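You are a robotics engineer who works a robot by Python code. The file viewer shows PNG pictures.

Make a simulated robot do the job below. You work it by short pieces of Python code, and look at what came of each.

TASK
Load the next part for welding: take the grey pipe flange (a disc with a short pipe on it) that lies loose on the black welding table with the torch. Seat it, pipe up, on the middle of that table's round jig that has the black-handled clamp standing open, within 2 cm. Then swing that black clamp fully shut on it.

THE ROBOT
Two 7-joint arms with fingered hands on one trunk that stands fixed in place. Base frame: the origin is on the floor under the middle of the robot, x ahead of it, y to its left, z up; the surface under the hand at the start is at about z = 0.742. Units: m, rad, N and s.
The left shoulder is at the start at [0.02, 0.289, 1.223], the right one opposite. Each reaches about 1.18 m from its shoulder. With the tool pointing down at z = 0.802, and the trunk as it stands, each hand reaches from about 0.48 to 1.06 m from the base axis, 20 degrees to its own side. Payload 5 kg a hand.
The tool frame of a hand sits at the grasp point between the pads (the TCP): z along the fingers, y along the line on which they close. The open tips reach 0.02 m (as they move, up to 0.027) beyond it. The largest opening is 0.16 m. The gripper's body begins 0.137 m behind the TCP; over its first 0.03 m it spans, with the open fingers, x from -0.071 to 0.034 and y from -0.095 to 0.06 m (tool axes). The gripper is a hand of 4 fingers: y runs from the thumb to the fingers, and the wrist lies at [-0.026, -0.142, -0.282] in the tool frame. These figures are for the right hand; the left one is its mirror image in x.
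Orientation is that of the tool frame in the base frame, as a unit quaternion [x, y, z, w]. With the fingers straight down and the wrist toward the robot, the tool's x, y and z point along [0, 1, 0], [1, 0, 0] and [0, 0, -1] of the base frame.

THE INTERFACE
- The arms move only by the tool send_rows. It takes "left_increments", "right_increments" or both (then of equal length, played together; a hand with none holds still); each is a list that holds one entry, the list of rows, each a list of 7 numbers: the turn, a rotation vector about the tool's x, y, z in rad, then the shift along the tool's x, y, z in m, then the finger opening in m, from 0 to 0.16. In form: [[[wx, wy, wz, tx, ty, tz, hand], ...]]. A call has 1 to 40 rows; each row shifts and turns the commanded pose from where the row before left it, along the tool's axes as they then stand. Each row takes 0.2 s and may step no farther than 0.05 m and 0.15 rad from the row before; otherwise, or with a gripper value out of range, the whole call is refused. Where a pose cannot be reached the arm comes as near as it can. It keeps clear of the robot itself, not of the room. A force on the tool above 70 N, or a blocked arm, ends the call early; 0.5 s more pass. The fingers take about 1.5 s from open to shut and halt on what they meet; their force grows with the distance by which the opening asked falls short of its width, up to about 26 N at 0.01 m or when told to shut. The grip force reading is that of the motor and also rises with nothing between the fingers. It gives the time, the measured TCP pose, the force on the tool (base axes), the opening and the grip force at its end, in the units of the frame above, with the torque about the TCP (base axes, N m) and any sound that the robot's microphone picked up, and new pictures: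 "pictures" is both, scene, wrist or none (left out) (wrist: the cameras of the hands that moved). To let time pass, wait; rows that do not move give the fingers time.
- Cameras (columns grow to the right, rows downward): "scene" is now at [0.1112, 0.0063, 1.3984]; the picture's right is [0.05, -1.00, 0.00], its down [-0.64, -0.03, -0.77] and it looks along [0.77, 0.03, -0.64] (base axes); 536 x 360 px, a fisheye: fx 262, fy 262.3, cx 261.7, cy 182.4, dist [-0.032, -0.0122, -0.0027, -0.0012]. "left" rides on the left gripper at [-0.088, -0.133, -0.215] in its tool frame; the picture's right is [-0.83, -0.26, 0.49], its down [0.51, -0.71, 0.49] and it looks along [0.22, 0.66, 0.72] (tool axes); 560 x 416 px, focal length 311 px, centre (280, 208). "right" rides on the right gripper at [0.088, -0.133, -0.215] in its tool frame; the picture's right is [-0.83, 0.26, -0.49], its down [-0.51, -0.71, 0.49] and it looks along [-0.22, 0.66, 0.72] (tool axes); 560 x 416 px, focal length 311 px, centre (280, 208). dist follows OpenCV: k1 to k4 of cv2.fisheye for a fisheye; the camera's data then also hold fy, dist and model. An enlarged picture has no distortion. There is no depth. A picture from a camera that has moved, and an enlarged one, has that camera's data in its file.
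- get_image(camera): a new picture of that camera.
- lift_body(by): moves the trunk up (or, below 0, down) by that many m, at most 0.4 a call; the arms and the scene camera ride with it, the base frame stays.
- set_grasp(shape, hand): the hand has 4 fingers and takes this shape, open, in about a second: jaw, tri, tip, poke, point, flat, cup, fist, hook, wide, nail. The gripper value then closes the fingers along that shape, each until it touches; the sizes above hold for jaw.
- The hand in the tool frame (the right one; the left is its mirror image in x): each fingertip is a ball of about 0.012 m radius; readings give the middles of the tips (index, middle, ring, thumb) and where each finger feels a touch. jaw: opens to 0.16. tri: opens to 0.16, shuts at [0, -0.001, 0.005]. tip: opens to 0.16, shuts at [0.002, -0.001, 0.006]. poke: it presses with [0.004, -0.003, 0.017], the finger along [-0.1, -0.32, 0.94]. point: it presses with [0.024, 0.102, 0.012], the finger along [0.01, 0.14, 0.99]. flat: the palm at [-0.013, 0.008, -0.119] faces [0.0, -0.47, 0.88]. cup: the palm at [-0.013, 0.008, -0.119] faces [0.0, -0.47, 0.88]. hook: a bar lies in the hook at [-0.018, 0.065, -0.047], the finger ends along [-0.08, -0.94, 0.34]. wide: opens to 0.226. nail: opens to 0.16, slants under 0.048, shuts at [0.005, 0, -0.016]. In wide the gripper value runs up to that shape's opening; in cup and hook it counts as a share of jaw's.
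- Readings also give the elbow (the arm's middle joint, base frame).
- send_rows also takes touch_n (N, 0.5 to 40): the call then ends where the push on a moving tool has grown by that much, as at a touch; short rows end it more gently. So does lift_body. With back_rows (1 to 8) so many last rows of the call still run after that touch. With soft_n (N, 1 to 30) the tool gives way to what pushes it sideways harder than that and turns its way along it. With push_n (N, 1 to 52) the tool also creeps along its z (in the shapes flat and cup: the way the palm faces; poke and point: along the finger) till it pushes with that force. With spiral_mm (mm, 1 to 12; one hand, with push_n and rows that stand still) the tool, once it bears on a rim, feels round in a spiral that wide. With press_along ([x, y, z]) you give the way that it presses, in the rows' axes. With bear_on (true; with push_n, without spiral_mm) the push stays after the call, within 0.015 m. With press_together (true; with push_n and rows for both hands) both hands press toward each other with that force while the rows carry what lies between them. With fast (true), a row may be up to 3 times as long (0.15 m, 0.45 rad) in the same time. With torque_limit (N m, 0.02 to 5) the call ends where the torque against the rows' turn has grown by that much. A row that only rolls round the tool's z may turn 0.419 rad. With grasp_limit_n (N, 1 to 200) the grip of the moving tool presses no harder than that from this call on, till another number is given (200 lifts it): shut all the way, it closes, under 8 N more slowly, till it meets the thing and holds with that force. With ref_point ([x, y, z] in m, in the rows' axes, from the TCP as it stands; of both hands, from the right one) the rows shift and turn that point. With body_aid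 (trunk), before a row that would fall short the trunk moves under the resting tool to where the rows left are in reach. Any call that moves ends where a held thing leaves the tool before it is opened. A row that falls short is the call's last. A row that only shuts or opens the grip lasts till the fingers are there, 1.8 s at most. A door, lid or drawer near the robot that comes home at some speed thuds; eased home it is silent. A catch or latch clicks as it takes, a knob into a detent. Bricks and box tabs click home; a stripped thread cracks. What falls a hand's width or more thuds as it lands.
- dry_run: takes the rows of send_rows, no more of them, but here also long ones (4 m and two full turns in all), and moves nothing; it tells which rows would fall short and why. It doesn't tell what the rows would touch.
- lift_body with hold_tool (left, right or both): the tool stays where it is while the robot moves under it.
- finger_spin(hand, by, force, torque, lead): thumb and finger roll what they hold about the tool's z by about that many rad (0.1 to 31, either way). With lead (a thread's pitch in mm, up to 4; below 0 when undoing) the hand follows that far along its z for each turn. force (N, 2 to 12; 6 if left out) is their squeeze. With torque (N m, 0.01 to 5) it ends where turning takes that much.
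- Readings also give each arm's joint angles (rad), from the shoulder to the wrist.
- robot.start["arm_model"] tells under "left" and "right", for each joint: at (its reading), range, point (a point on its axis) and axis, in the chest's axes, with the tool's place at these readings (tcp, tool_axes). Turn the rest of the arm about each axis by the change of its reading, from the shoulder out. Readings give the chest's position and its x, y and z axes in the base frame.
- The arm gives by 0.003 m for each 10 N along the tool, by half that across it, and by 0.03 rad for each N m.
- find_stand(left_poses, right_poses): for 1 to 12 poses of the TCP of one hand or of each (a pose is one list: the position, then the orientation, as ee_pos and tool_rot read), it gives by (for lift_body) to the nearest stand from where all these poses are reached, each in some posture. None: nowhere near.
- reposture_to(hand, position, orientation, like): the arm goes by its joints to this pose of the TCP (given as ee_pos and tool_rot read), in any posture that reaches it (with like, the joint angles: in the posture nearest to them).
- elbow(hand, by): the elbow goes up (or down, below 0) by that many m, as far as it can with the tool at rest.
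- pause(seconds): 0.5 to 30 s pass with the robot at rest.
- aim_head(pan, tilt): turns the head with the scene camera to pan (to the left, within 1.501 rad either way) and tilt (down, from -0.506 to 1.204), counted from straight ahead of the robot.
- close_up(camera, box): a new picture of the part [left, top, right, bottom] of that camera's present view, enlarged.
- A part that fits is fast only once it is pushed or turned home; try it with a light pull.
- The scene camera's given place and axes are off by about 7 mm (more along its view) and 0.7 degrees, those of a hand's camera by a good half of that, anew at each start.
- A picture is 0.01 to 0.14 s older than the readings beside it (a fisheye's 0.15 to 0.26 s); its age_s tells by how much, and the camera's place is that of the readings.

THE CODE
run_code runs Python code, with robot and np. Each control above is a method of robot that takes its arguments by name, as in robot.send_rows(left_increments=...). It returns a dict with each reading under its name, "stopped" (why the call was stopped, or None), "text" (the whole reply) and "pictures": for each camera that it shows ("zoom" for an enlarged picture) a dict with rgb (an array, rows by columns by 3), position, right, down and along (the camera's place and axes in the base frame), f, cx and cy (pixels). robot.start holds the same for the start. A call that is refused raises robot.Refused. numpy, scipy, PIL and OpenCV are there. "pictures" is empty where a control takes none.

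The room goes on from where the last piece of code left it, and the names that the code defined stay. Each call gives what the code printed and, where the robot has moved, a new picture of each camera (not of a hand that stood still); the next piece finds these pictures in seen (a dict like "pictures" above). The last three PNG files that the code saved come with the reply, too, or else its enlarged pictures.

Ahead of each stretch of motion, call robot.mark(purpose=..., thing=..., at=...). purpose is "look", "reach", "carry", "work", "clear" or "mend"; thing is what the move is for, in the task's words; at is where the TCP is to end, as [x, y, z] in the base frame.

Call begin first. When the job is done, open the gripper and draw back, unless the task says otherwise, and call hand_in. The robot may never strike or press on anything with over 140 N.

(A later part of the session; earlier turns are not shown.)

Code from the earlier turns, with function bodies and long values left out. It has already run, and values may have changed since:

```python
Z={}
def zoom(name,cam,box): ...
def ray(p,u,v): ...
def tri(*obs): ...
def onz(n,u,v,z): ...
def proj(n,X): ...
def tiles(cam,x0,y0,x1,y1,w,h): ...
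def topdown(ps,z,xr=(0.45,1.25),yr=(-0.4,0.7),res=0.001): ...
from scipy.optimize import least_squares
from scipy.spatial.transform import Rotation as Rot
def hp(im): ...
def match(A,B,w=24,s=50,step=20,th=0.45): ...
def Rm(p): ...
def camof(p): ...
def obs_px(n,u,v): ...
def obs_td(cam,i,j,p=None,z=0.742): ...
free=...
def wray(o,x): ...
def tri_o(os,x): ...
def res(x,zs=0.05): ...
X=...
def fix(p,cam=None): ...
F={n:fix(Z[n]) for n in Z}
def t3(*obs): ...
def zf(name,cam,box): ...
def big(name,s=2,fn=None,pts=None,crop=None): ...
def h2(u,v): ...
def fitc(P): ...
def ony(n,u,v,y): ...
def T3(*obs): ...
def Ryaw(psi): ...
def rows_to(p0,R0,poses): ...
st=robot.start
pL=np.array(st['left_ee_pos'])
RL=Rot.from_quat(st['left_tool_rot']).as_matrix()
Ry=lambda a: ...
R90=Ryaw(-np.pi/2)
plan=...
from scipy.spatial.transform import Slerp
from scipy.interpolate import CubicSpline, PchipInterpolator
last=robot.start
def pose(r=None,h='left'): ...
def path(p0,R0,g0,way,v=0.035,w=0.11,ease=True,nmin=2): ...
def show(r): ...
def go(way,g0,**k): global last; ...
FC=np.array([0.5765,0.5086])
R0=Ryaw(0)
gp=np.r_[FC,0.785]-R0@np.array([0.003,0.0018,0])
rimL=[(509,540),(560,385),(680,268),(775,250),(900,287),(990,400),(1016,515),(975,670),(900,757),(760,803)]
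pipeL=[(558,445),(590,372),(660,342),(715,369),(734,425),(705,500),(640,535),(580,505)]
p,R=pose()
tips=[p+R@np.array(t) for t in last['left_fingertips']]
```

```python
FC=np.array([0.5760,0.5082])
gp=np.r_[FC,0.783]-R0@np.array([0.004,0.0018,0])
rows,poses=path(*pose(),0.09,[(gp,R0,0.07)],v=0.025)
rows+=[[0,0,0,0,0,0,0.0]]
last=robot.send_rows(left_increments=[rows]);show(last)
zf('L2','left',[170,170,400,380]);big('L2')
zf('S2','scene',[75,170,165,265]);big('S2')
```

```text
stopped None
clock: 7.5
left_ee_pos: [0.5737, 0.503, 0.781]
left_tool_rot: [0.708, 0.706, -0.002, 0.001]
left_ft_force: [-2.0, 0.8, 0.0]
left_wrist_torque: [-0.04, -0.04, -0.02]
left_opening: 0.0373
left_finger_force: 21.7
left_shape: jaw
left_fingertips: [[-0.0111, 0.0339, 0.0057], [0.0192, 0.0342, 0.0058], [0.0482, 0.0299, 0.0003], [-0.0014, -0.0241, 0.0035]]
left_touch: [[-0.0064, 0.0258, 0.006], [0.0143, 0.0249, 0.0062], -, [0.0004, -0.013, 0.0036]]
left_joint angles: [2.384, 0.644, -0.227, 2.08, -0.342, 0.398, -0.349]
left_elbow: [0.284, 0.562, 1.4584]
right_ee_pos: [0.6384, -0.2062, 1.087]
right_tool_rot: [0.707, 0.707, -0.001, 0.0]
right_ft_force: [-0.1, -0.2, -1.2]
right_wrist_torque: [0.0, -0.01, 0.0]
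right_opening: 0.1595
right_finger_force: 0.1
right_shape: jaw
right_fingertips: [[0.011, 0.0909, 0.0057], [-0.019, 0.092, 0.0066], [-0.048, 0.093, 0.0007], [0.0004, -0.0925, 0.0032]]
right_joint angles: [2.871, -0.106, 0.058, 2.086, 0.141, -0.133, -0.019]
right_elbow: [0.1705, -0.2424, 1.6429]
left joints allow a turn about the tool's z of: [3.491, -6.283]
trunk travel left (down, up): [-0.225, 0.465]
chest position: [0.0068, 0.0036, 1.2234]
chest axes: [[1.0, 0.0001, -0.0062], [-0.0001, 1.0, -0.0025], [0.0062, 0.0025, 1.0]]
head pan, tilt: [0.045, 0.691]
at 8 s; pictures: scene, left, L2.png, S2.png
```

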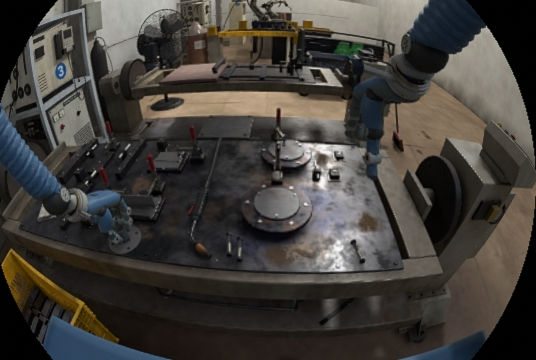

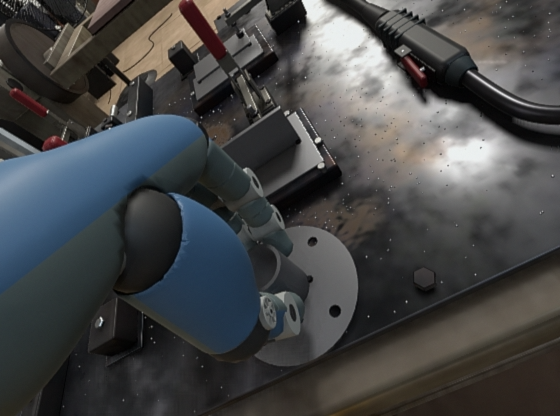

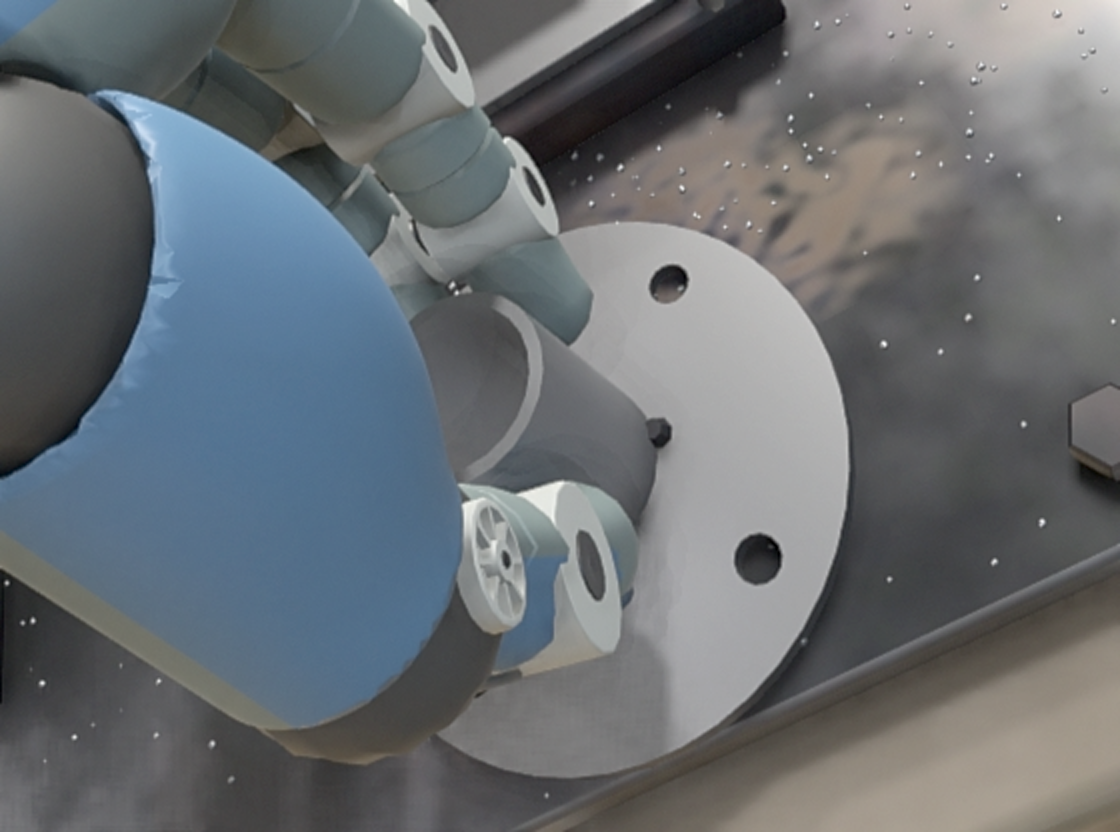

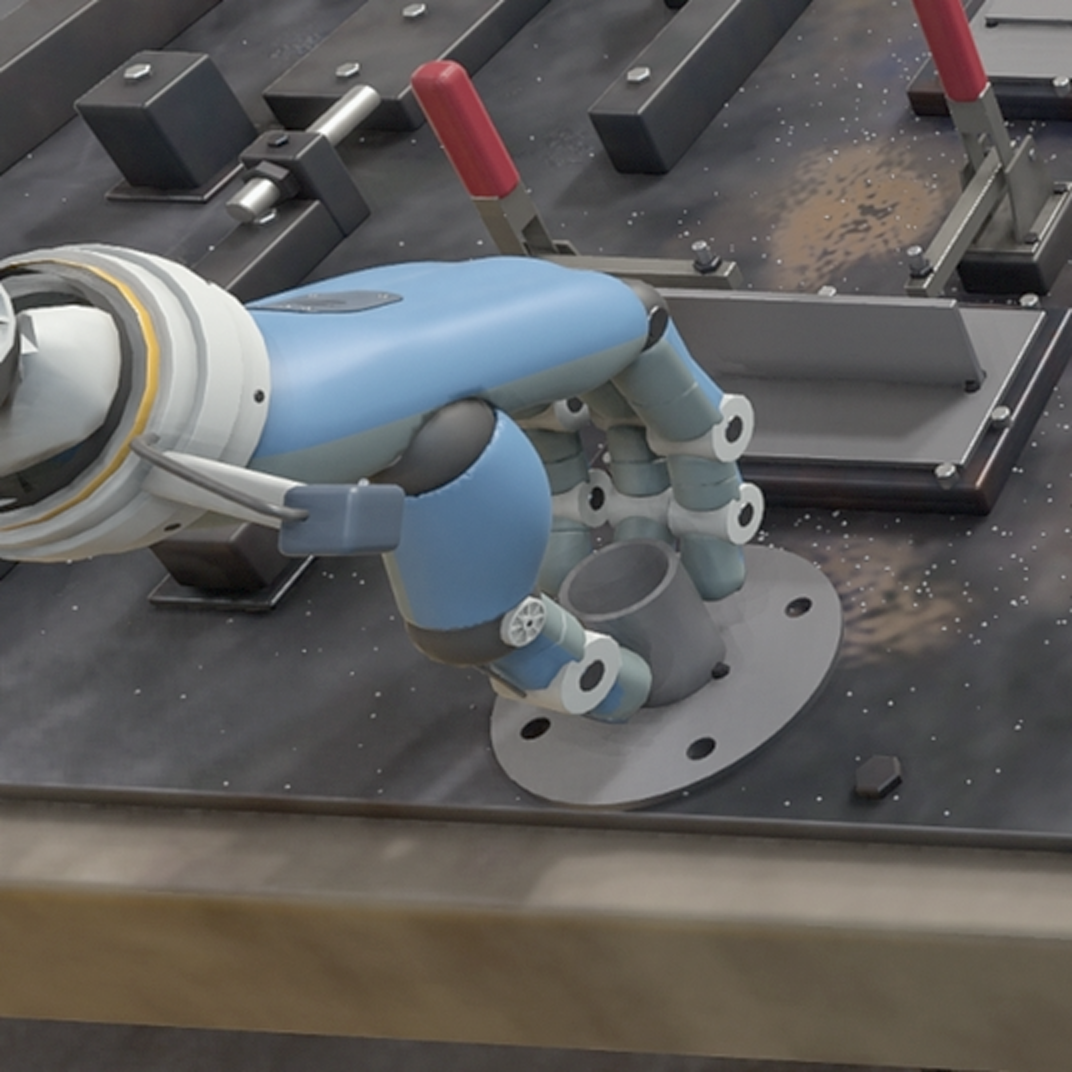

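```python
print('holes',T3(('L2',668,283),('S2',797,606)),T3(('L2',757,558),('S2',700,748)))
JC=np.array([0.7594,-0.0068]);R1=Ryaw(np.radians(-80))
off=np.array([0.004,0.0066,0])
pp=np.r_[JC,0.7915+0.038]-R1@off
robot.mark(purpose='carry',thing='grey pipe flange',at=pp.tolist())
p,R=pose()
go([(p+[0,0,0.03],R0,0),(p+[0,-0.01,0.075],R0,0)],0,v=0.022)
zf('L3','left',[170,170,400,380]);big('L3')
zf('S3','scene',[75,160,165,255]);big('S3')
```

```text
holes (array([0.6104, 0.4719, 0.7486]), [0.0003, 0.0003]) (array([0.5404, 0.4777, 0.747 ]), [0.0003, 0.0003])
6 rows
stopped None
clock: 9.2
left_ee_pos: [0.5743, 0.4958, 0.856]
left_tool_rot: [0.708, 0.706, 0.0, -0.001]
left_ft_force: [-0.4, 0.0, -6.4]
left_wrist_torque: [0.01, 0.03, -0.01]
left_opening: 0.0358
left_finger_force: 26.0
left_shape: jaw
left_fingertips: [[-0.0111, 0.0339, 0.0057], [0.0205, 0.0338, 0.0055], [0.0486, 0.0289, 0.001], [-0.001, -0.0234, 0.0039]]
left_touch: [[-0.0072, 0.0265, 0.0061], [0.0139, 0.0264, 0.006], -, [0.0001, -0.0136, 0.0042]]
left_joint angles: [2.567, 0.56, -0.286, 2.147, -0.309, 0.297, -0.323]
left_elbow: [0.2501, 0.5329, 1.5192]
right_ee_pos: [0.6385, -0.2063, 1.0869]
right_tool_rot: [0.707, 0.707, -0.002, 0.0]
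right_ft_force: [1.1, -0.7, -0.8]
right_wrist_torque: [0.0, 0.01, -0.02]
right_opening: 0.1595
right_finger_force: 0.0
right_shape: jaw
right_fingertips: [[0.011, 0.0909, 0.0057], [-0.019, 0.092, 0.0066], [-0.048, 0.093, 0.0007], [0.0004, -0.0925, 0.0032]]
right_joint angles: [2.871, -0.106, 0.058, 2.086, 0.141, -0.133, -0.019]
right_elbow: [0.1705, -0.2424, 1.6429]
left joints allow a turn about the tool's z of: [3.491, -1.222]
trunk travel left (down, up): [-0.225, 0.465]
chest position: [0.0071, 0.0035, 1.2234]
chest axes: [[1.0, 0.0, -0.0065], [0.0, 1.0, -0.0025], [0.0065, 0.0025, 1.0]]
head pan, tilt: [0.045, 0.691]
at 9 s; pictures: scene, left, L3.png, S3.png
```

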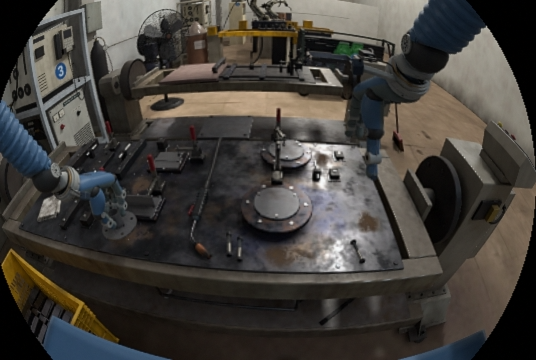

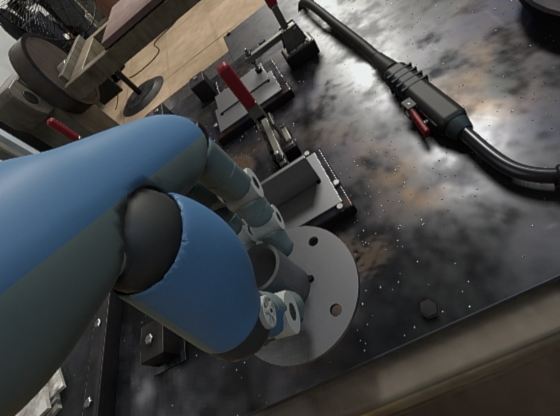

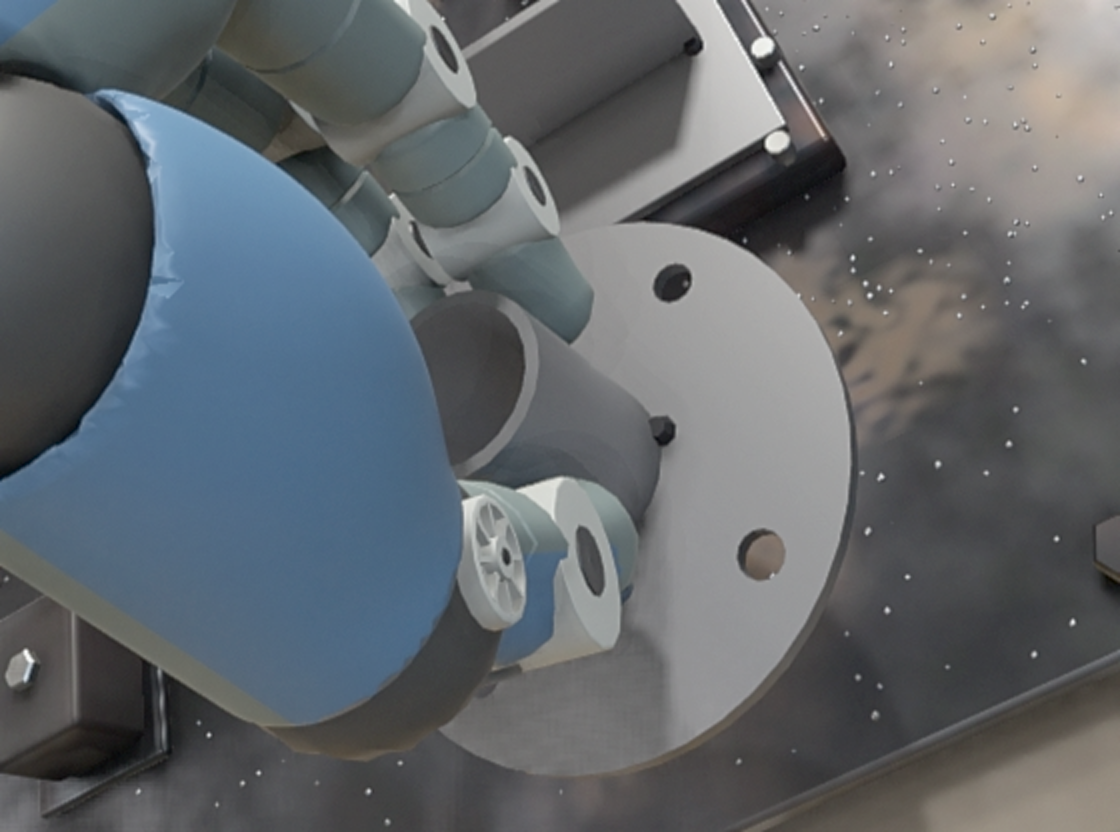

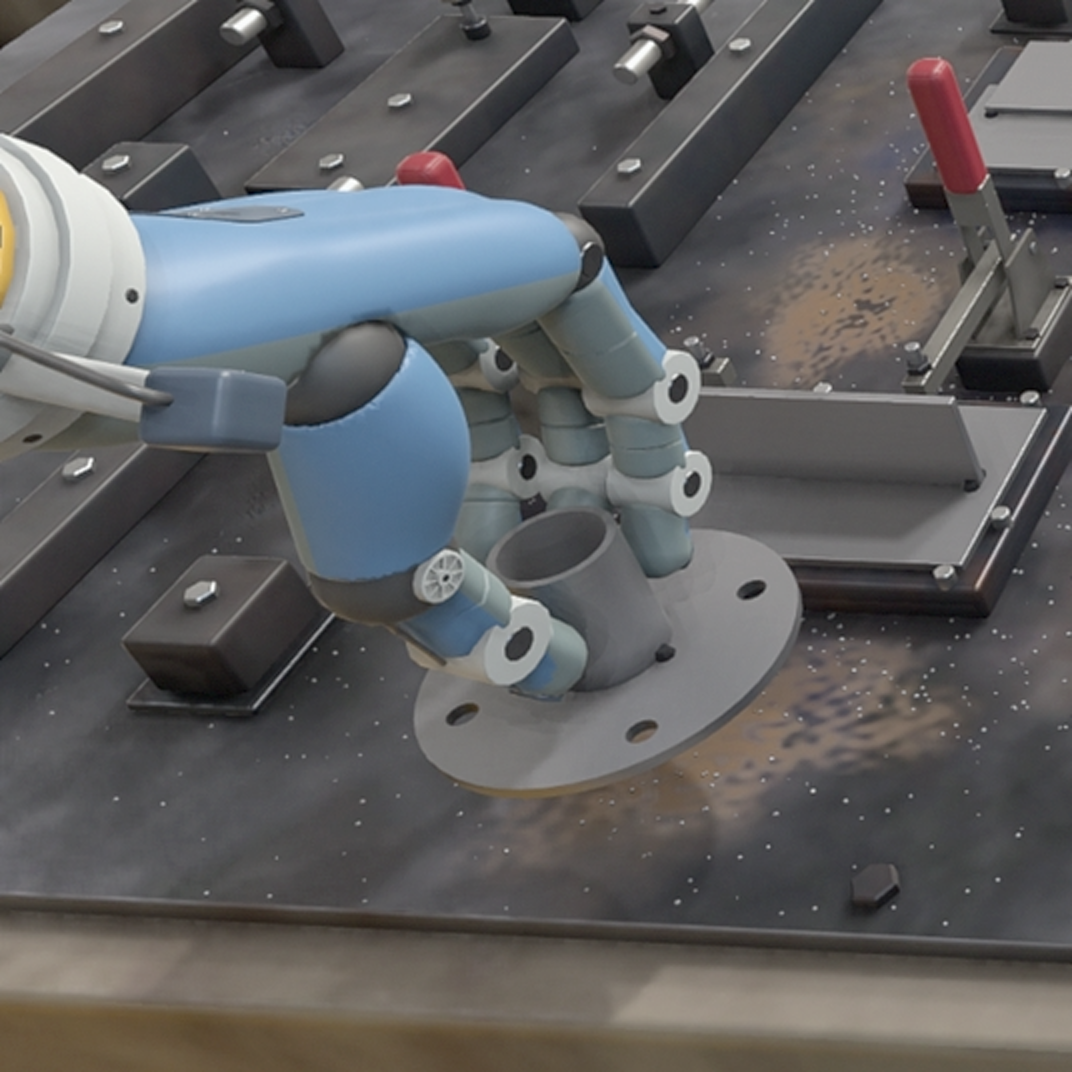

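```python
RD,RP,HP,RH=0.0648,0.0209,0.0545,0.0501
def fitfl(c0,R0f,circ,holes):
    # circ: (img,u,v,radius,height); holes: (img,u,v,angle index)
    def rs(q):
        c=q[:3];Rf=Rot.from_rotvec(q[3:]).as_matrix()@R0f;r=[]
        for n,u,v,rad,h in circ:
            o,d=ray(F[n],*h2(u,v));o=Rf.T@(o-c);d=Rf.T@d;P=o+d*(h-o[2])/d[2];r.append(np.hypot(*P[:2])-rad)
        for n,u,v,k in holes:
            o,d=ray(F[n],*h2(u,v));o=Rf.T@(o-c);d=Rf.T@d;P=o+d*(0-o[2])/d[2];a_=k*np.pi/2;r+=list(P[:2]-RH*np.array([np.cos(a_),np.sin(a_)]))
        return np.array(r)*1000
    s=least_squares(rs,np.r_[c0,0,0,0],x_scale=[.001]*3+[.02]*3)
    return s.x[:3],Rot.from_rotvec(s.x[3:]).as_matrix()@R0f,np.round(s.fun,1)
Rz=lambda d:Rot.from_rotvec([0,0,np.radians(d)]).as_matrix()
circ=[('L3',*q,RD,0) for q in [(650,222),(760,258),(830,350),(852,460),(820,600),(740,710),(600,772),(500,762)]]+[('L3',*q,RP,HP) for q in [(470,290),(522,312),(538,365),(510,440),(470,472)]]
circ+=[('S3',*q,RD,0) for q in [(414,720),(450,775),(530,789),(650,755),(770,666),(801,600),(770,545),(710,529)]]+[('S3',*q,RP,HP) for q in [(487,560),(520,586),(590,561),(616,525),(575,506)]]
holes=[('L3',672,283,3),('L3',761,554,2),('S3',751,590,3),('S3',641,731,2),('S3',462,714,1)]
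p,R=pose();c,Rf,e=fitfl(p+[0.006,0.004,-0.032],Rz(41),circ,holes)
print(c,Rf[:,2],np.degrees(np.arctan2(Rf[1,0],Rf[0,0])),e)
ct=R.T@(c-p);Rft=R.T@Rf;print('in tool',ct,Rft[:,2])
```

```text
[0.57731105 0.50056559 0.82235681] [0.03105865 0.02814774 0.99912115] 40.97386856132236 [ 0.1 -0.1 -0.4  0.1  0.6  1.1  0.2  0.3  0.2 -0.5 -0.5 -0.2 -0.5  0.2
  0.3  0.8 -0.1  0.5  1.6  1.   0.4 -0.2 -0.7 -0.6  0.3 -0.1  0.7  0.7
  0.4  0.4 -0.4  0.3 -0.5 -0.1  0.   0. ]
in tool [0.00472657 0.00304521 0.03364562] [ 0.02964667  0.02956372 -0.99912315]
at 9 s; pictures: none, as the robot has not moved
```

```python
def tcp_for(cw,Rw):
    Rt=Rw@Rft.T;return np.array(cw)-Rt@ct,Rt
ph,Rh=tcp_for([*JC,0.7915+0.006+0.025],Rz(-42))
p,R=pose()
sl=Slerp([0,1],Rot.from_matrix([R,Rh]))
way=[([0.61,0.35,0.882],sl(0.27).as_matrix(),0),([0.715,0.08,0.888],sl(0.85).as_matrix(),0),(ph,Rh,0)]
rows,poses=path(p,R,0,way,v=0.036,w=0.11)
d=robot.dry_run(left_increments=[rows]);print(d['text'])
if 'short' not in d['text'].split('\n')[0] or 'no ' in d['text'].split('\n')[0]:
    last=robot.send_rows(left_increments=[rows]);show(last);print(ph,Rot.from_matrix(Rh).as_quat())
    zf('L4','left',[150,150,420,400]);big('L4')
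    zf('S4','scene',[235,160,320,240]);big('S4')
```

```text
every row is in reach
left fingertips at the last pose, as now bent (base frame): [[0.749, -0.039, 0.85], [0.78, -0.036, 0.851], [0.808, -0.027, 0.858], [0.752, 0.018, 0.851]]
stopped None
clock: 14.1
left_ee_pos: [0.7577, -0.0032, 0.8558]
left_tool_rot: [0.998, 0.064, 0.018, 0.012]
left_ft_force: [0.1, 1.2, -6.8]
left_wrist_torque: [0.02, 0.04, 0.03]
left_opening: 0.0358
left_finger_force: 26.1
left_shape: jaw
left_fingertips: [[-0.0111, 0.0339, 0.0057], [0.0205, 0.0338, 0.0055], [0.0486, 0.0289, 0.001], [0.0007, -0.0232, 0.0038]]
left_touch: [[-0.0067, 0.0252, 0.0065], [0.0135, 0.0262, 0.0067], -, [-0.0004, -0.0127, 0.004]]
left_joint angles: [1.777, 0.304, 0.981, 1.225, -0.567, -0.674, -1.065]
left_elbow: [0.4512, 0.3951, 1.2922]
right_ee_pos: [0.6372, -0.2084, 1.0882]
right_tool_rot: [0.707, 0.707, -0.001, 0.0]
right_ft_force: [-0.1, 0.6, 0.0]
right_wrist_torque: [0.02, 0.03, 0.01]
right_opening: 0.1595
right_finger_force: 0.0
right_shape: jaw
right_fingertips: [[0.011, 0.0909, 0.0057], [-0.019, 0.092, 0.0066], [-0.048, 0.093, 0.0007], [0.0004, -0.0925, 0.0032]]
right_joint angles: [2.878, -0.112, 0.061, 2.091, 0.143, -0.133, -0.017]
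right_elbow: [0.1701, -0.2343, 1.6433]
left joints allow a turn about the tool's z of: [0.698, -1.222]
trunk travel left (down, up): [-0.225, 0.465]
chest position: [0.0098, 0.0007, 1.223]
chest axes: [[1.0, 0.0, -0.0084], [0.0, 1.0, 0.0], [0.0084, 0.0, 1.0]]
head pan, tilt: [0.045, 0.691]
[ 0.75323787 -0.00347627  0.85588597] [0.99798698 0.05986283 0.01568526 0.01387082]
at 14 s; pictures: scene, left, L4.png, S4.png
```

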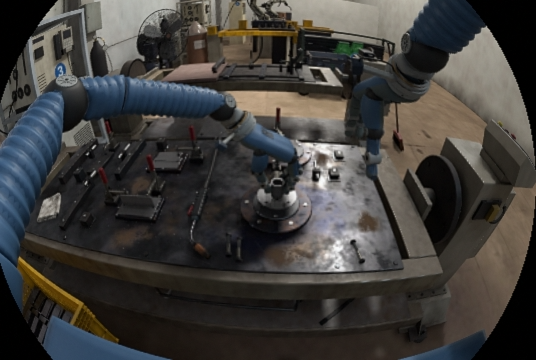

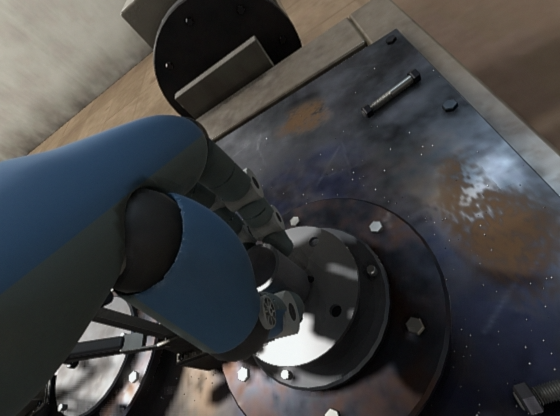

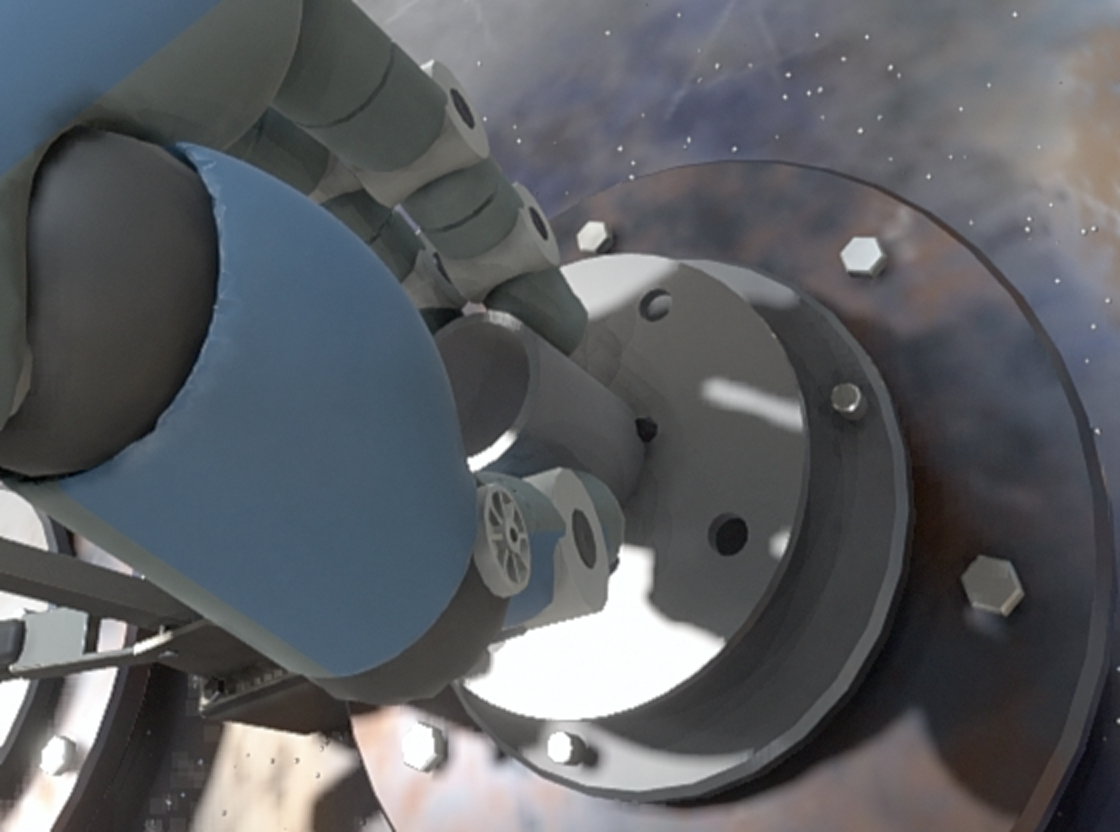

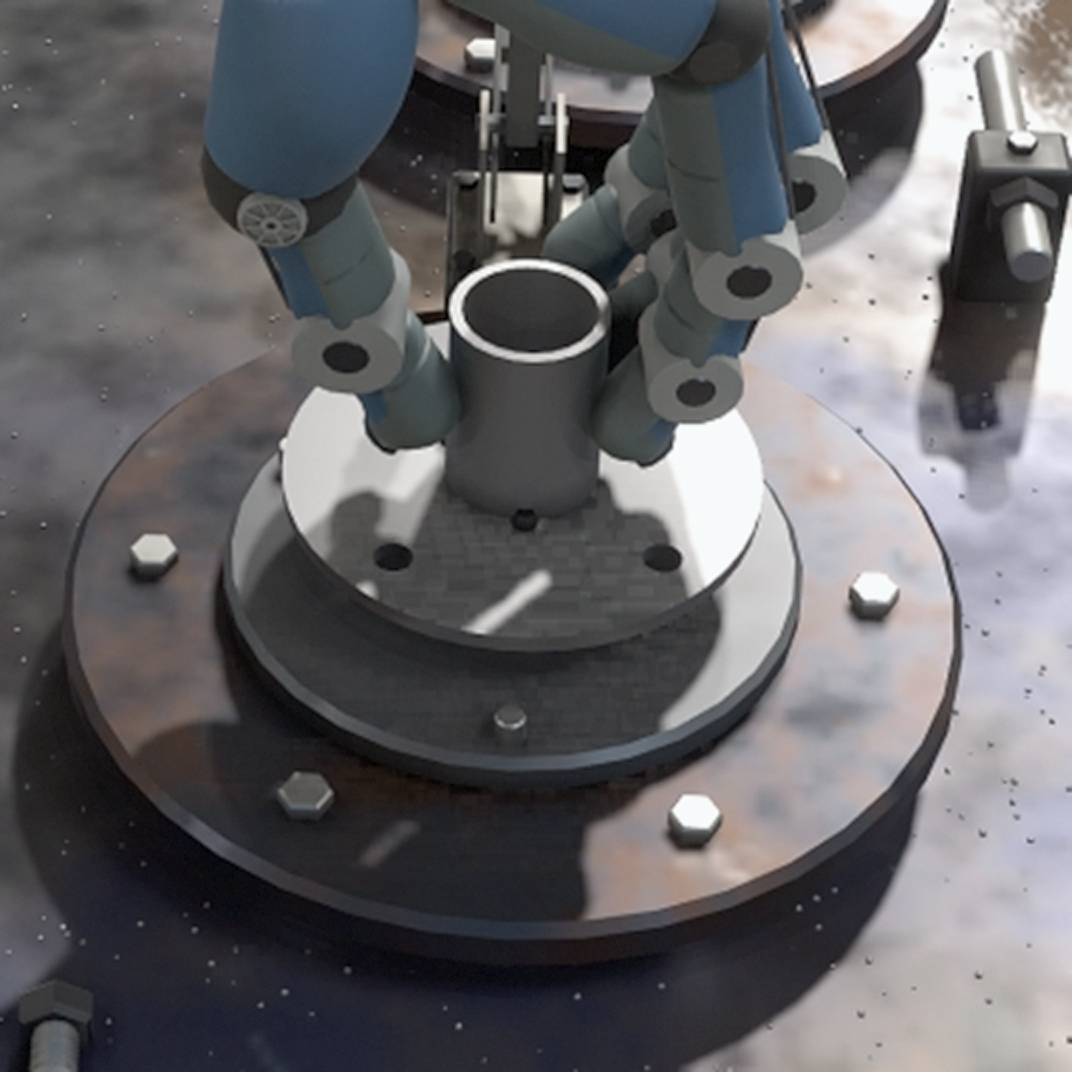

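```python
KP=[tri_o(os,X)[0] for os in free[:9]]
# 0 pin L-far,1 pin R-far,2 pin near, 3..8 bolts (far-left, far-right, right, near-right, near-left, left)
def register(n,pts):
    p0=fix(Z[n])
    def mk(q):
        p=dict(p0);R2=Rm(p0)@Rot.from_rotvec(q[:3]).as_matrix();p['right'],p['down'],p['along']=R2.T;p['position']=p0['position']+q[3:];return p
    def rs(q):
        p=mk(q);return np.r_[np.concatenate([(proj(p,P)-np.array(h2(u,v)))/0.8 for P,u,v in pts]),q[:3]/0.004,q[3:]/0.002]
    print(n,'before',np.round(rs(np.zeros(6))[:-6]*1.6))
    s=least_squares(rs,np.zeros(6),x_scale=.002);F[n]=mk(s.x);print(' after',np.round(s.fun[:-6]*1.6),np.round(s.x,4))
register('L4',[(KP[2],846,398),(KP[0],561,747),(KP[3],420,746),(KP[5],592,236),(KP[6],861,255),(KP[7],992,585)])
register('S4',[(KP[2],510,716),(KP[8],153,549),(KP[5],874,590),(KP[6],694,814),(KP[7],305,792)])
circ=[('L4',*q,RD,0) for q in [(630,253),(720,278),(785,350),(806,450),(780,565),(715,660),(570,719),(490,700)]]+[('L4',*q,RP,HP) for q in [(485,310),(525,328),(538,375),(515,440),(474,470)]]
circ+=[('S4',*q,RD,0) for q in [(282,470),(315,388),(320,560),(420,622),(525,638),(650,610),(740,540),(763,480),(738,412)]]+[('S4',*q,RP,HP) for q in [(448,310),(530,259),(611,312),(528,363),(470,346),(590,345)]]
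holes=[('L4',655,304,3),('L4',728,534,2),('S4',662,557,3),('S4',393,556,2)]
p,R=pose();c,Rf,e=fitfl([*JC,0.8225],Rz(-42),circ,holes)
print(c,Rf[:,2],np.degrees(np.arctan2(Rf[1,0],Rf[0,0])),e)
print('in tool',R.T@(c-p),(R.T@Rf)[:,2])
print(fitc(KP[:3]),fitc(KP[3:]))
zf('S4h','scene',[200,100,320,215]);big('S4h')
zf('L4c','left',[50,290,230,410]);big('L4c')
```

```text
L4 before [ 11. -13.  11. -11.   7.  -7.   9.  -6.  10.  -8.  10. -12.]
 after [ 1. -3.  1. -1. -2.  2.  1.  2.  1.  1. -1. -1.] [-0.0022  0.0018 -0.0007 -0.0032 -0.0024  0.0005]
S4 before [ 2.  3. -1.  1.  1. -1.  2. -1. -0. -1.]
 after [ 2.  3. -1.  0. -0. -1.  0. -1. -1. -1.] [ 0.0001 -0.0004 -0.0017 -0.0006 -0.0004  0.0004]
[ 0.76103034 -0.00796611  0.82198613] [-0.0054013   0.00395965  0.99997757] -41.71641024320177 [-0.2  0.2  0.8  0.7  0.6  1.3  0.5  0.3  0.2 -0.6 -1.1 -0.1 -0.1 -0.5
 -0.2  0.2  1.   0.6 -1.3 -0.9  0.8  0.3 -0.6  0.7  1.1  0.3 -0.1  0.3
 -0.1  0.4 -0.   0.4  0.2 -0.4  0.8 -0.3]
in tool [0.0015281  0.00426215 0.03401005] [ 0.02952537  0.02162715 -0.99933003]
(array([ 0.7591, -0.0073]), np.float64(0.0707), array([0., 0., 0.])) (array([ 0.7598, -0.0067]), np.float64(0.1002), array([-0.    ,  0.0001, -0.0001, -0.0001,  0.0001, -0.0001]))
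at 14 s; pictures: S4h.png, L4c.png
```

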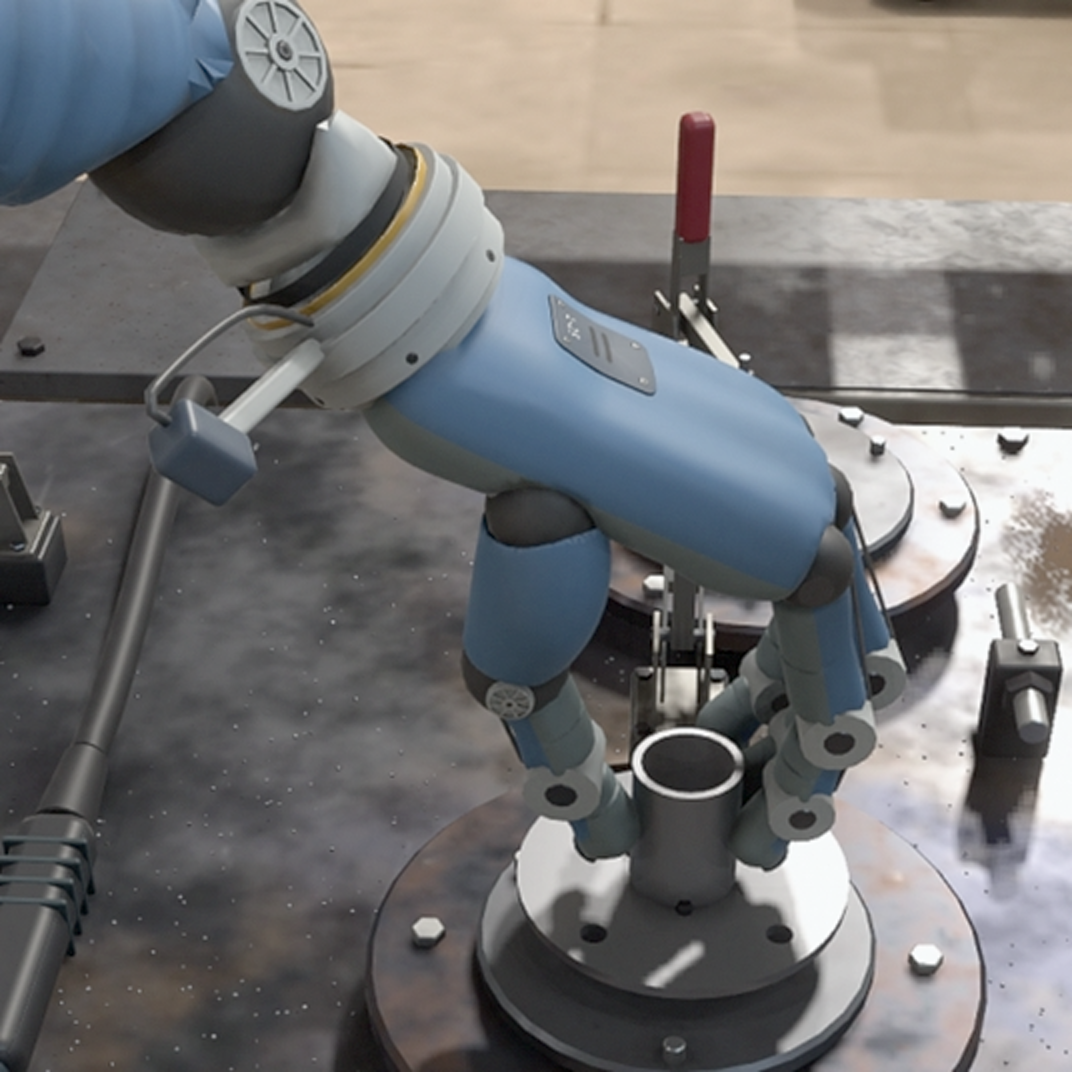

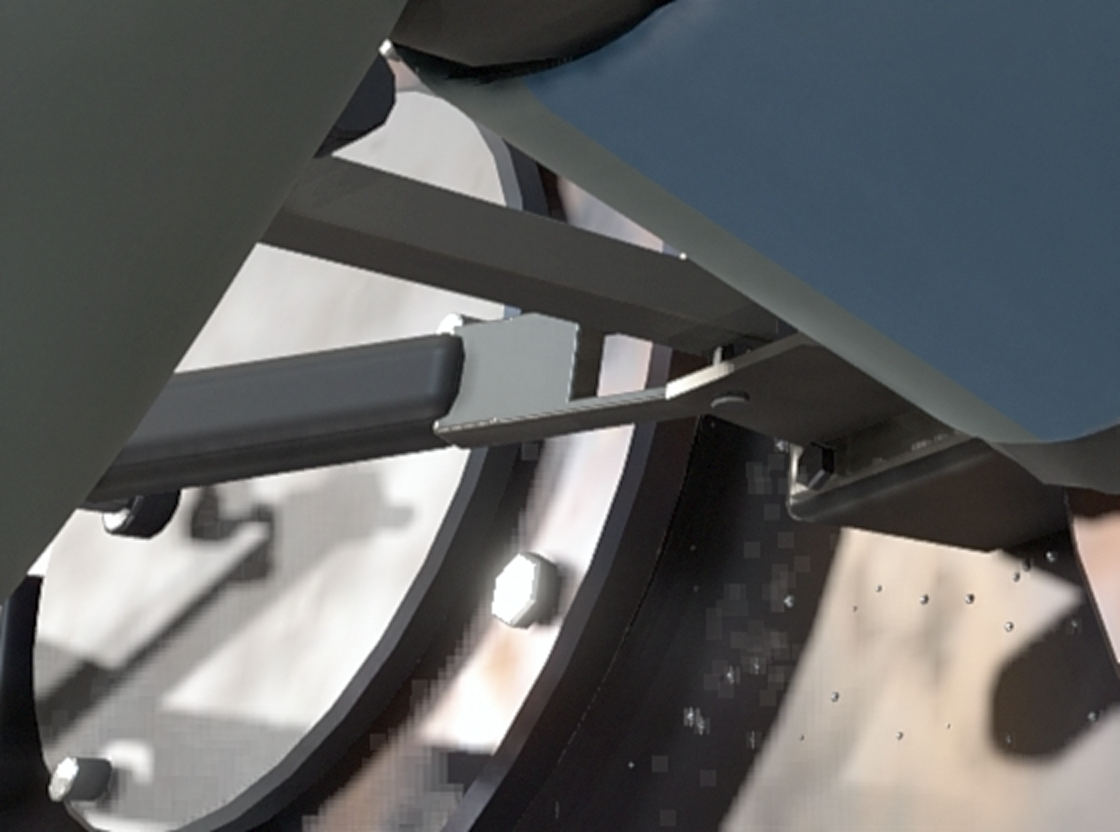

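```python
p,R=pose();dxy=np.array([-0.0015,0.0011,0])
poses=[(p+dxy+[0,0,-dz],R,0) for dz in (0.006,0.011,0.016,0.020,0.023,0.026,0.028,0.030)]
last=robot.send_rows(left_increments=[rows_to(p,R,poses)],touch_n=6);show(last)
zf('L5','left',[150,150,420,400]);big('L5')
zf('S5','scene',[235,160,320,240]);big('S5')
```

```text
stopped stopped in row 8 (left hand): the force on the tool changed by as much as was asked; the commanded pose now lies on the row's line, as far along as the tool got
clock: 16.4
left_ee_pos: [0.7541, -0.0029, 0.8309]
left_tool_rot: [0.998, 0.064, 0.016, 0.013]
left_ft_force: [-0.9, -0.5, -3.6]
left_wrist_torque: [0.04, 0.11, 0.02]
left_opening: 0.0361
left_finger_force: 26.0
left_shape: jaw
left_fingertips: [[-0.0111, 0.0339, 0.0057], [0.0188, 0.0337, 0.0062], [0.0486, 0.0289, 0.001], [0.0007, -0.0232, 0.0038]]
left_touch: [[-0.0067, 0.0263, 0.0061], [0.0134, 0.0256, 0.0052], -, [0.0009, -0.0133, 0.0034]]
left_joint angles: [1.745, 0.298, 0.974, 1.218, -0.567, -0.654, -1.084]
left_elbow: [0.4534, 0.3922, 1.2789]
right_ee_pos: [0.6374, -0.2085, 1.088]
right_tool_rot: [0.707, 0.707, -0.002, 0.0]
right_ft_force: [-0.9, 0.8, 1.1]
right_wrist_torque: [0.02, -0.02, -0.01]
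right_opening: 0.1595
right_finger_force: 0.0
right_shape: jaw
right_fingertips: [[0.011, 0.0909, 0.0057], [-0.019, 0.092, 0.0066], [-0.048, 0.093, 0.0007], [0.0004, -0.0925, 0.0032]]
right_joint angles: [2.878, -0.112, 0.061, 2.091, 0.143, -0.133, -0.017]
right_elbow: [0.1701, -0.2343, 1.6433]
left joints allow a turn about the tool's z of: [0.698, -1.222]
trunk travel left (down, up): [-0.225, 0.465]
chest position: [0.0096, 0.0006, 1.2229]
chest axes: [[1.0, 0.0, -0.0082], [0.0, 1.0, 0.0001], [0.0082, -0.0001, 1.0]]
head pan, tilt: [0.045, 0.691]
stopped in row 8 (left hand): the force on the tool changed by as much as was asked; the commanded pose now lies on the row's line, as far along as the tool got
at 16 s; pictures: scene, left, L5.png, S5.png
```

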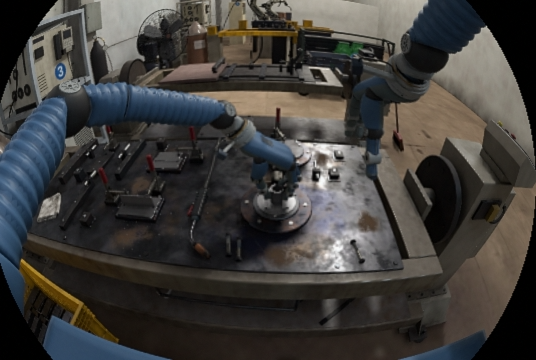

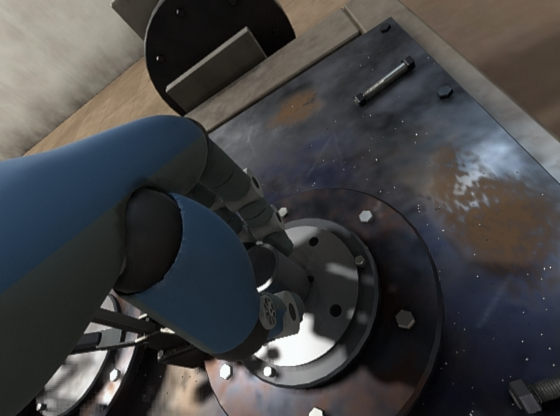

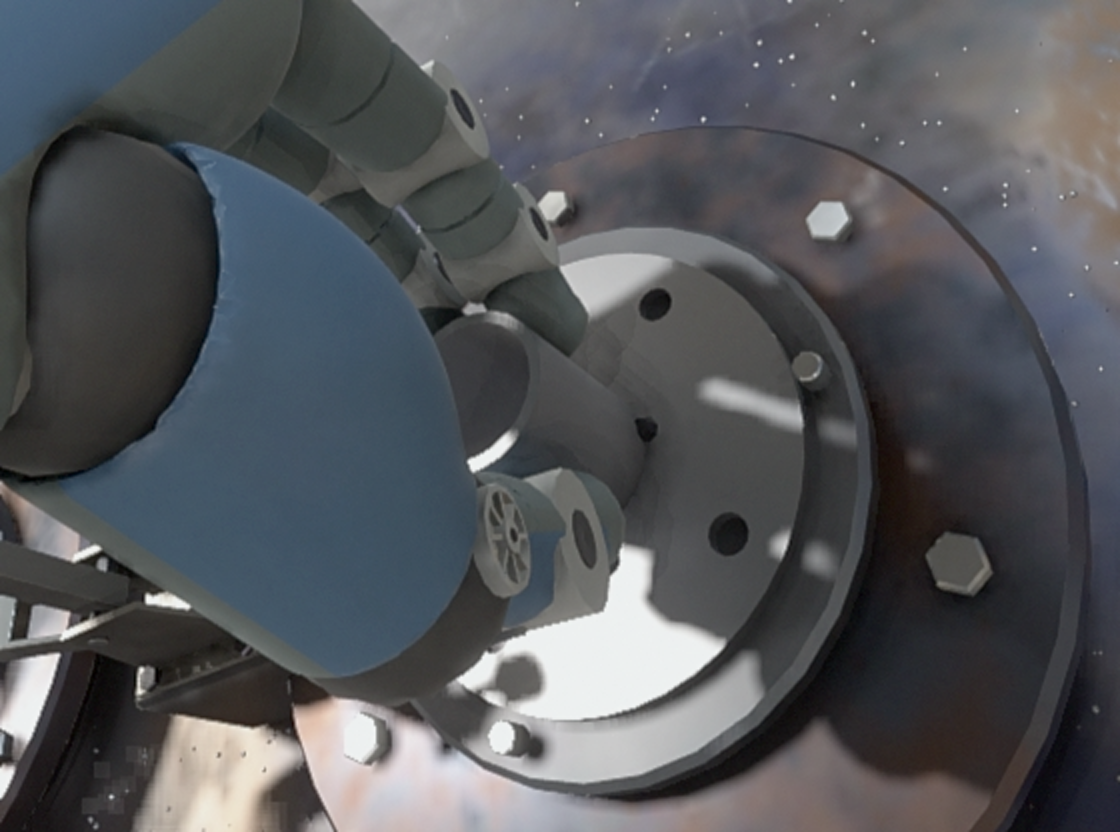

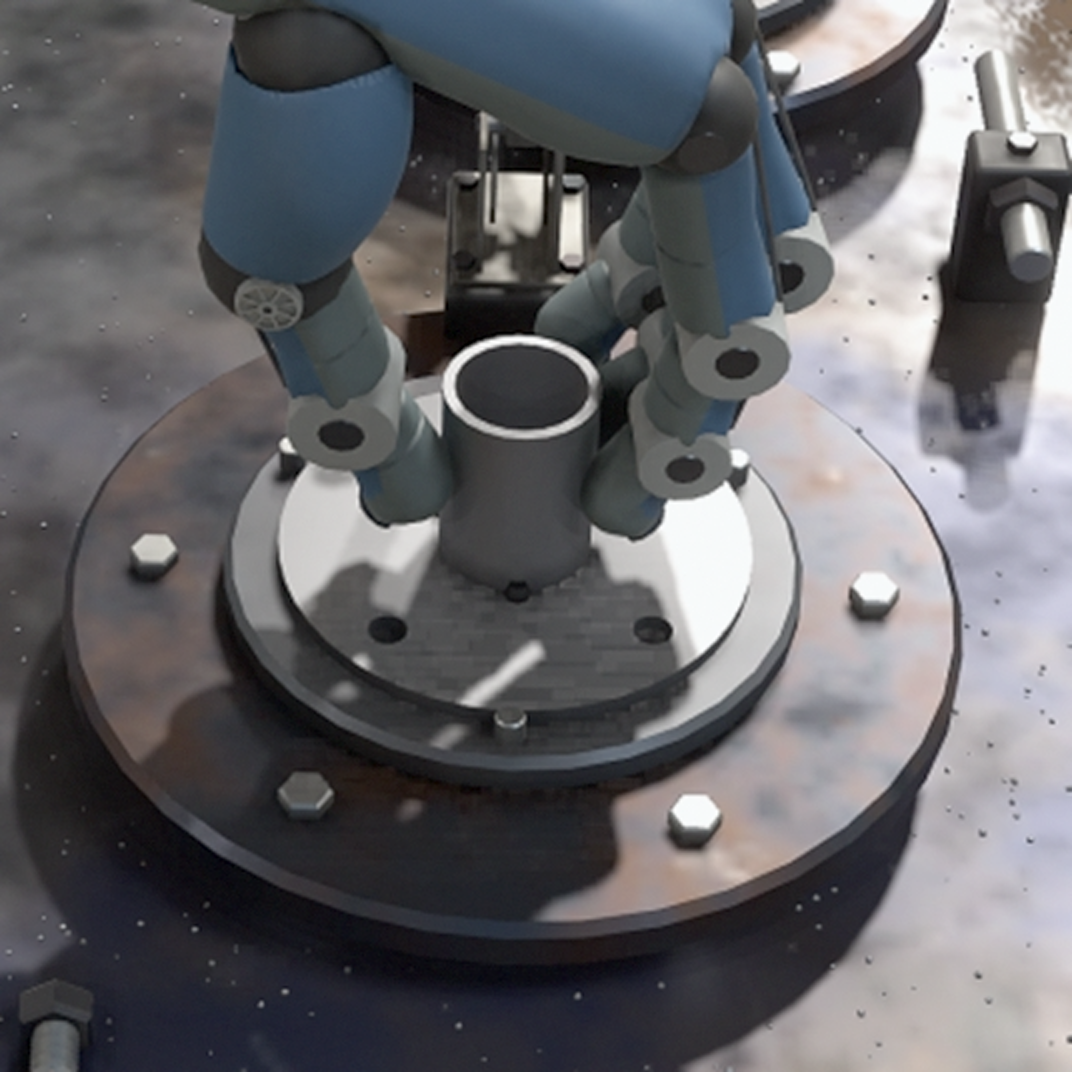

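```python
register('L5',[(KP[2],808,367),(KP[0],505,737),(KP[3],363,737),(KP[6],828,220),(KP[7],957,563)])
register('S5',[(KP[2],510,716),(KP[8],153,549),(KP[5],874,590),(KP[6],694,814),(KP[7],305,792)])
circ=[('L5',*q,RD,0) for q in [(630,253),(720,278),(785,350),(804,450),(780,565),(715,660),(570,719),(490,700)]]+[('L5',*q,RP,HP) for q in [(485,310),(525,328),(538,375),(515,440),(474,470)]]
circ+=[('S5',*q,RD,0) for q in [(278,545),(303,470),(320,638),(420,695),(600,697),(710,638),(752,552),(730,485)]]+[('S5',*q,RP,HP) for q in [(442,386),(520,335),(601,388),(520,438)]]
holes=[('L5',655,304,3),('L5',728,534,2),('S5',653,630,3),('S5',387,629,2)]
c,Rf,e=fitfl([*JC,0.80],Rz(-42),circ,holes);print(c,Rf[:,2])
p,R=pose()
for nm,l,s_ in [('thumb IP',(584,538),(341,435)),('thumb MCP',(514,534),(268,309)),('idx DIP',(538,223),(684,469)),('idx PIP',(460,107),(737,363))]:
    P,e=T3(('L5',*l),('S5',*s_));print(nm,np.round(R.T@(P-p),4),e)
def on_tool_x(n,u,v,x,p,R):
    o,d=ray(F[n],*h2(u,v));o=R.T@(o-p);d=R.T@d;return np.round(o+d*(x-o[0])/d[0],4)
print('idx MCP',on_tool_x('S5',715,140,-0.033,p,R),'palm edge',[on_tool_x('S5',*q,-0.028,p,R) for q in [(660,163),(560,140),(410,78)]])
print('thumb inner',[on_tool_x('S5',*q,0.0,p,R) for q in [(412,110),(400,190),(355,260),(405,350),(450,460)]])
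print('finger inner',[on_tool_x('S5',*q,-0.015,p,R) for q in [(640,175),(655,300),(630,410),(585,480)]])
am=robot.start['arm_model']['left'];pts=np.array(am['point'])
print(np.linalg.norm(pts[3]-pts[1]),np.linalg.norm(pts[5]-pts[3]),np.linalg.norm(pts[6]-pts[5]),np.array(am['tool_axes'])@(pts[5]-am['tcp']),np.array(am['tool_axes'])@(pts[6]-am['tcp']))
def fk(q,h='left'):
    am=robot.start['arm_model'][h];Rr=np.eye(3);t=np.zeros(3);J=[]
    for i in range(7):
        a_=np.array(am['axis'][i]);a_=a_/np.linalg.norm(a_);c_=np.array(am['point'][i]);J.append(Rr@c_+t)
        Q=Rot.from_rotvec(a_*(q[i]-am['at'][i])).as_matrix();t=t+Rr@(c_-Q@c_);Rr=Rr@Q
    C=np.array(last['chest axes']).T;cp=np.array(last['chest position'])
    return C@(Rr@np.array(am['tcp'])+t)+cp,C@Rr@np.array(am['tool_axes']).T,[C@j+cp for j in J]
pf,Rf_,J=fk(last['left_joint angles']);print(pf,np.round(J,3),np.linalg.norm(J[5]-J[1]))
for e_ in (0.05,0.3,0.5,0.7):
    q=list(last['left_joint angles']);q[3]=e_;J=fk(q)[2];print(e_,np.linalg.norm(J[5]-J[1]))
```

```text
L5 before [ 7. -8.  7. -4.  3. -0.  7. -3.  9. -6.]
 after [ 0. -2.  0. -1. -1.  2.  0.  2.  0. -1.] [-0.0027 -0.0007 -0.0007 -0.0028 -0.0007  0.0011]
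S5 before [ 2.  3. -1.  1.  0. -1.  1. -1. -1. -1.]
 after [ 2.  3. -1.  0. -0. -1.  0. -1. -1. -1.] [ 0.0001 -0.0005 -0.0018 -0.0005 -0.0003  0.0003]
[ 0.75803601 -0.00719304  0.79835586] [0.00361511 0.00251436 0.9999903 ]
thumb IP [-0.0153 -0.0434 -0.0264] [0.0, 0.0]
thumb MCP [-0.0246 -0.0608 -0.0785] [0.0002, 0.0002]
idx DIP [-0.025   0.0449 -0.0158] [0.0003, 0.0003]
idx PIP [-0.0287  0.0559 -0.0551] [0.0005, 0.0005]
idx MCP [-0.033   0.0457 -0.129 ] palm edge [array([-0.028 ,  0.0339, -0.1192]), array([-0.028 ,  0.0099, -0.128 ]), array([-0.028 , -0.0252, -0.1488])]
thumb inner [array([ 0.    , -0.0227, -0.1183]), array([ 0.    , -0.026 , -0.0936]), array([ 0.    , -0.0376, -0.072 ]), array([ 0.    , -0.0254, -0.0406]), array([ 0.    , -0.0138, -0.0004])]
finger inner [array([-0.015 ,  0.0314, -0.1056]), array([-0.015 ,  0.0366, -0.0652]), array([-0.015 ,  0.0316, -0.0282]), array([-0.015 ,  0.0205, -0.0042])]
0.4485236671570409 0.4142545232100671 0.05496562562183755 [ 0.02640436 -0.14236698 -0.28190412] [ 0.02642606 -0.10930104 -0.23799837]
[ 0.74803207 -0.00389049  0.83740576] [[0.021 0.207 1.224]
 [0.021 0.288 1.224]
 [0.148 0.327 1.246]
 [0.454 0.392 1.28 ]
 [0.565 0.326 1.236]
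 [0.745 0.146 1.116]
 [0.751 0.113 1.073]] 0.7453258912224027
0.05 0.8614776884186273
0.3 0.8607342077473229
0.5 0.8504762009709315
0.7 0.8317343843672297
at 16 s; pictures: none, as the robot has not moved
```

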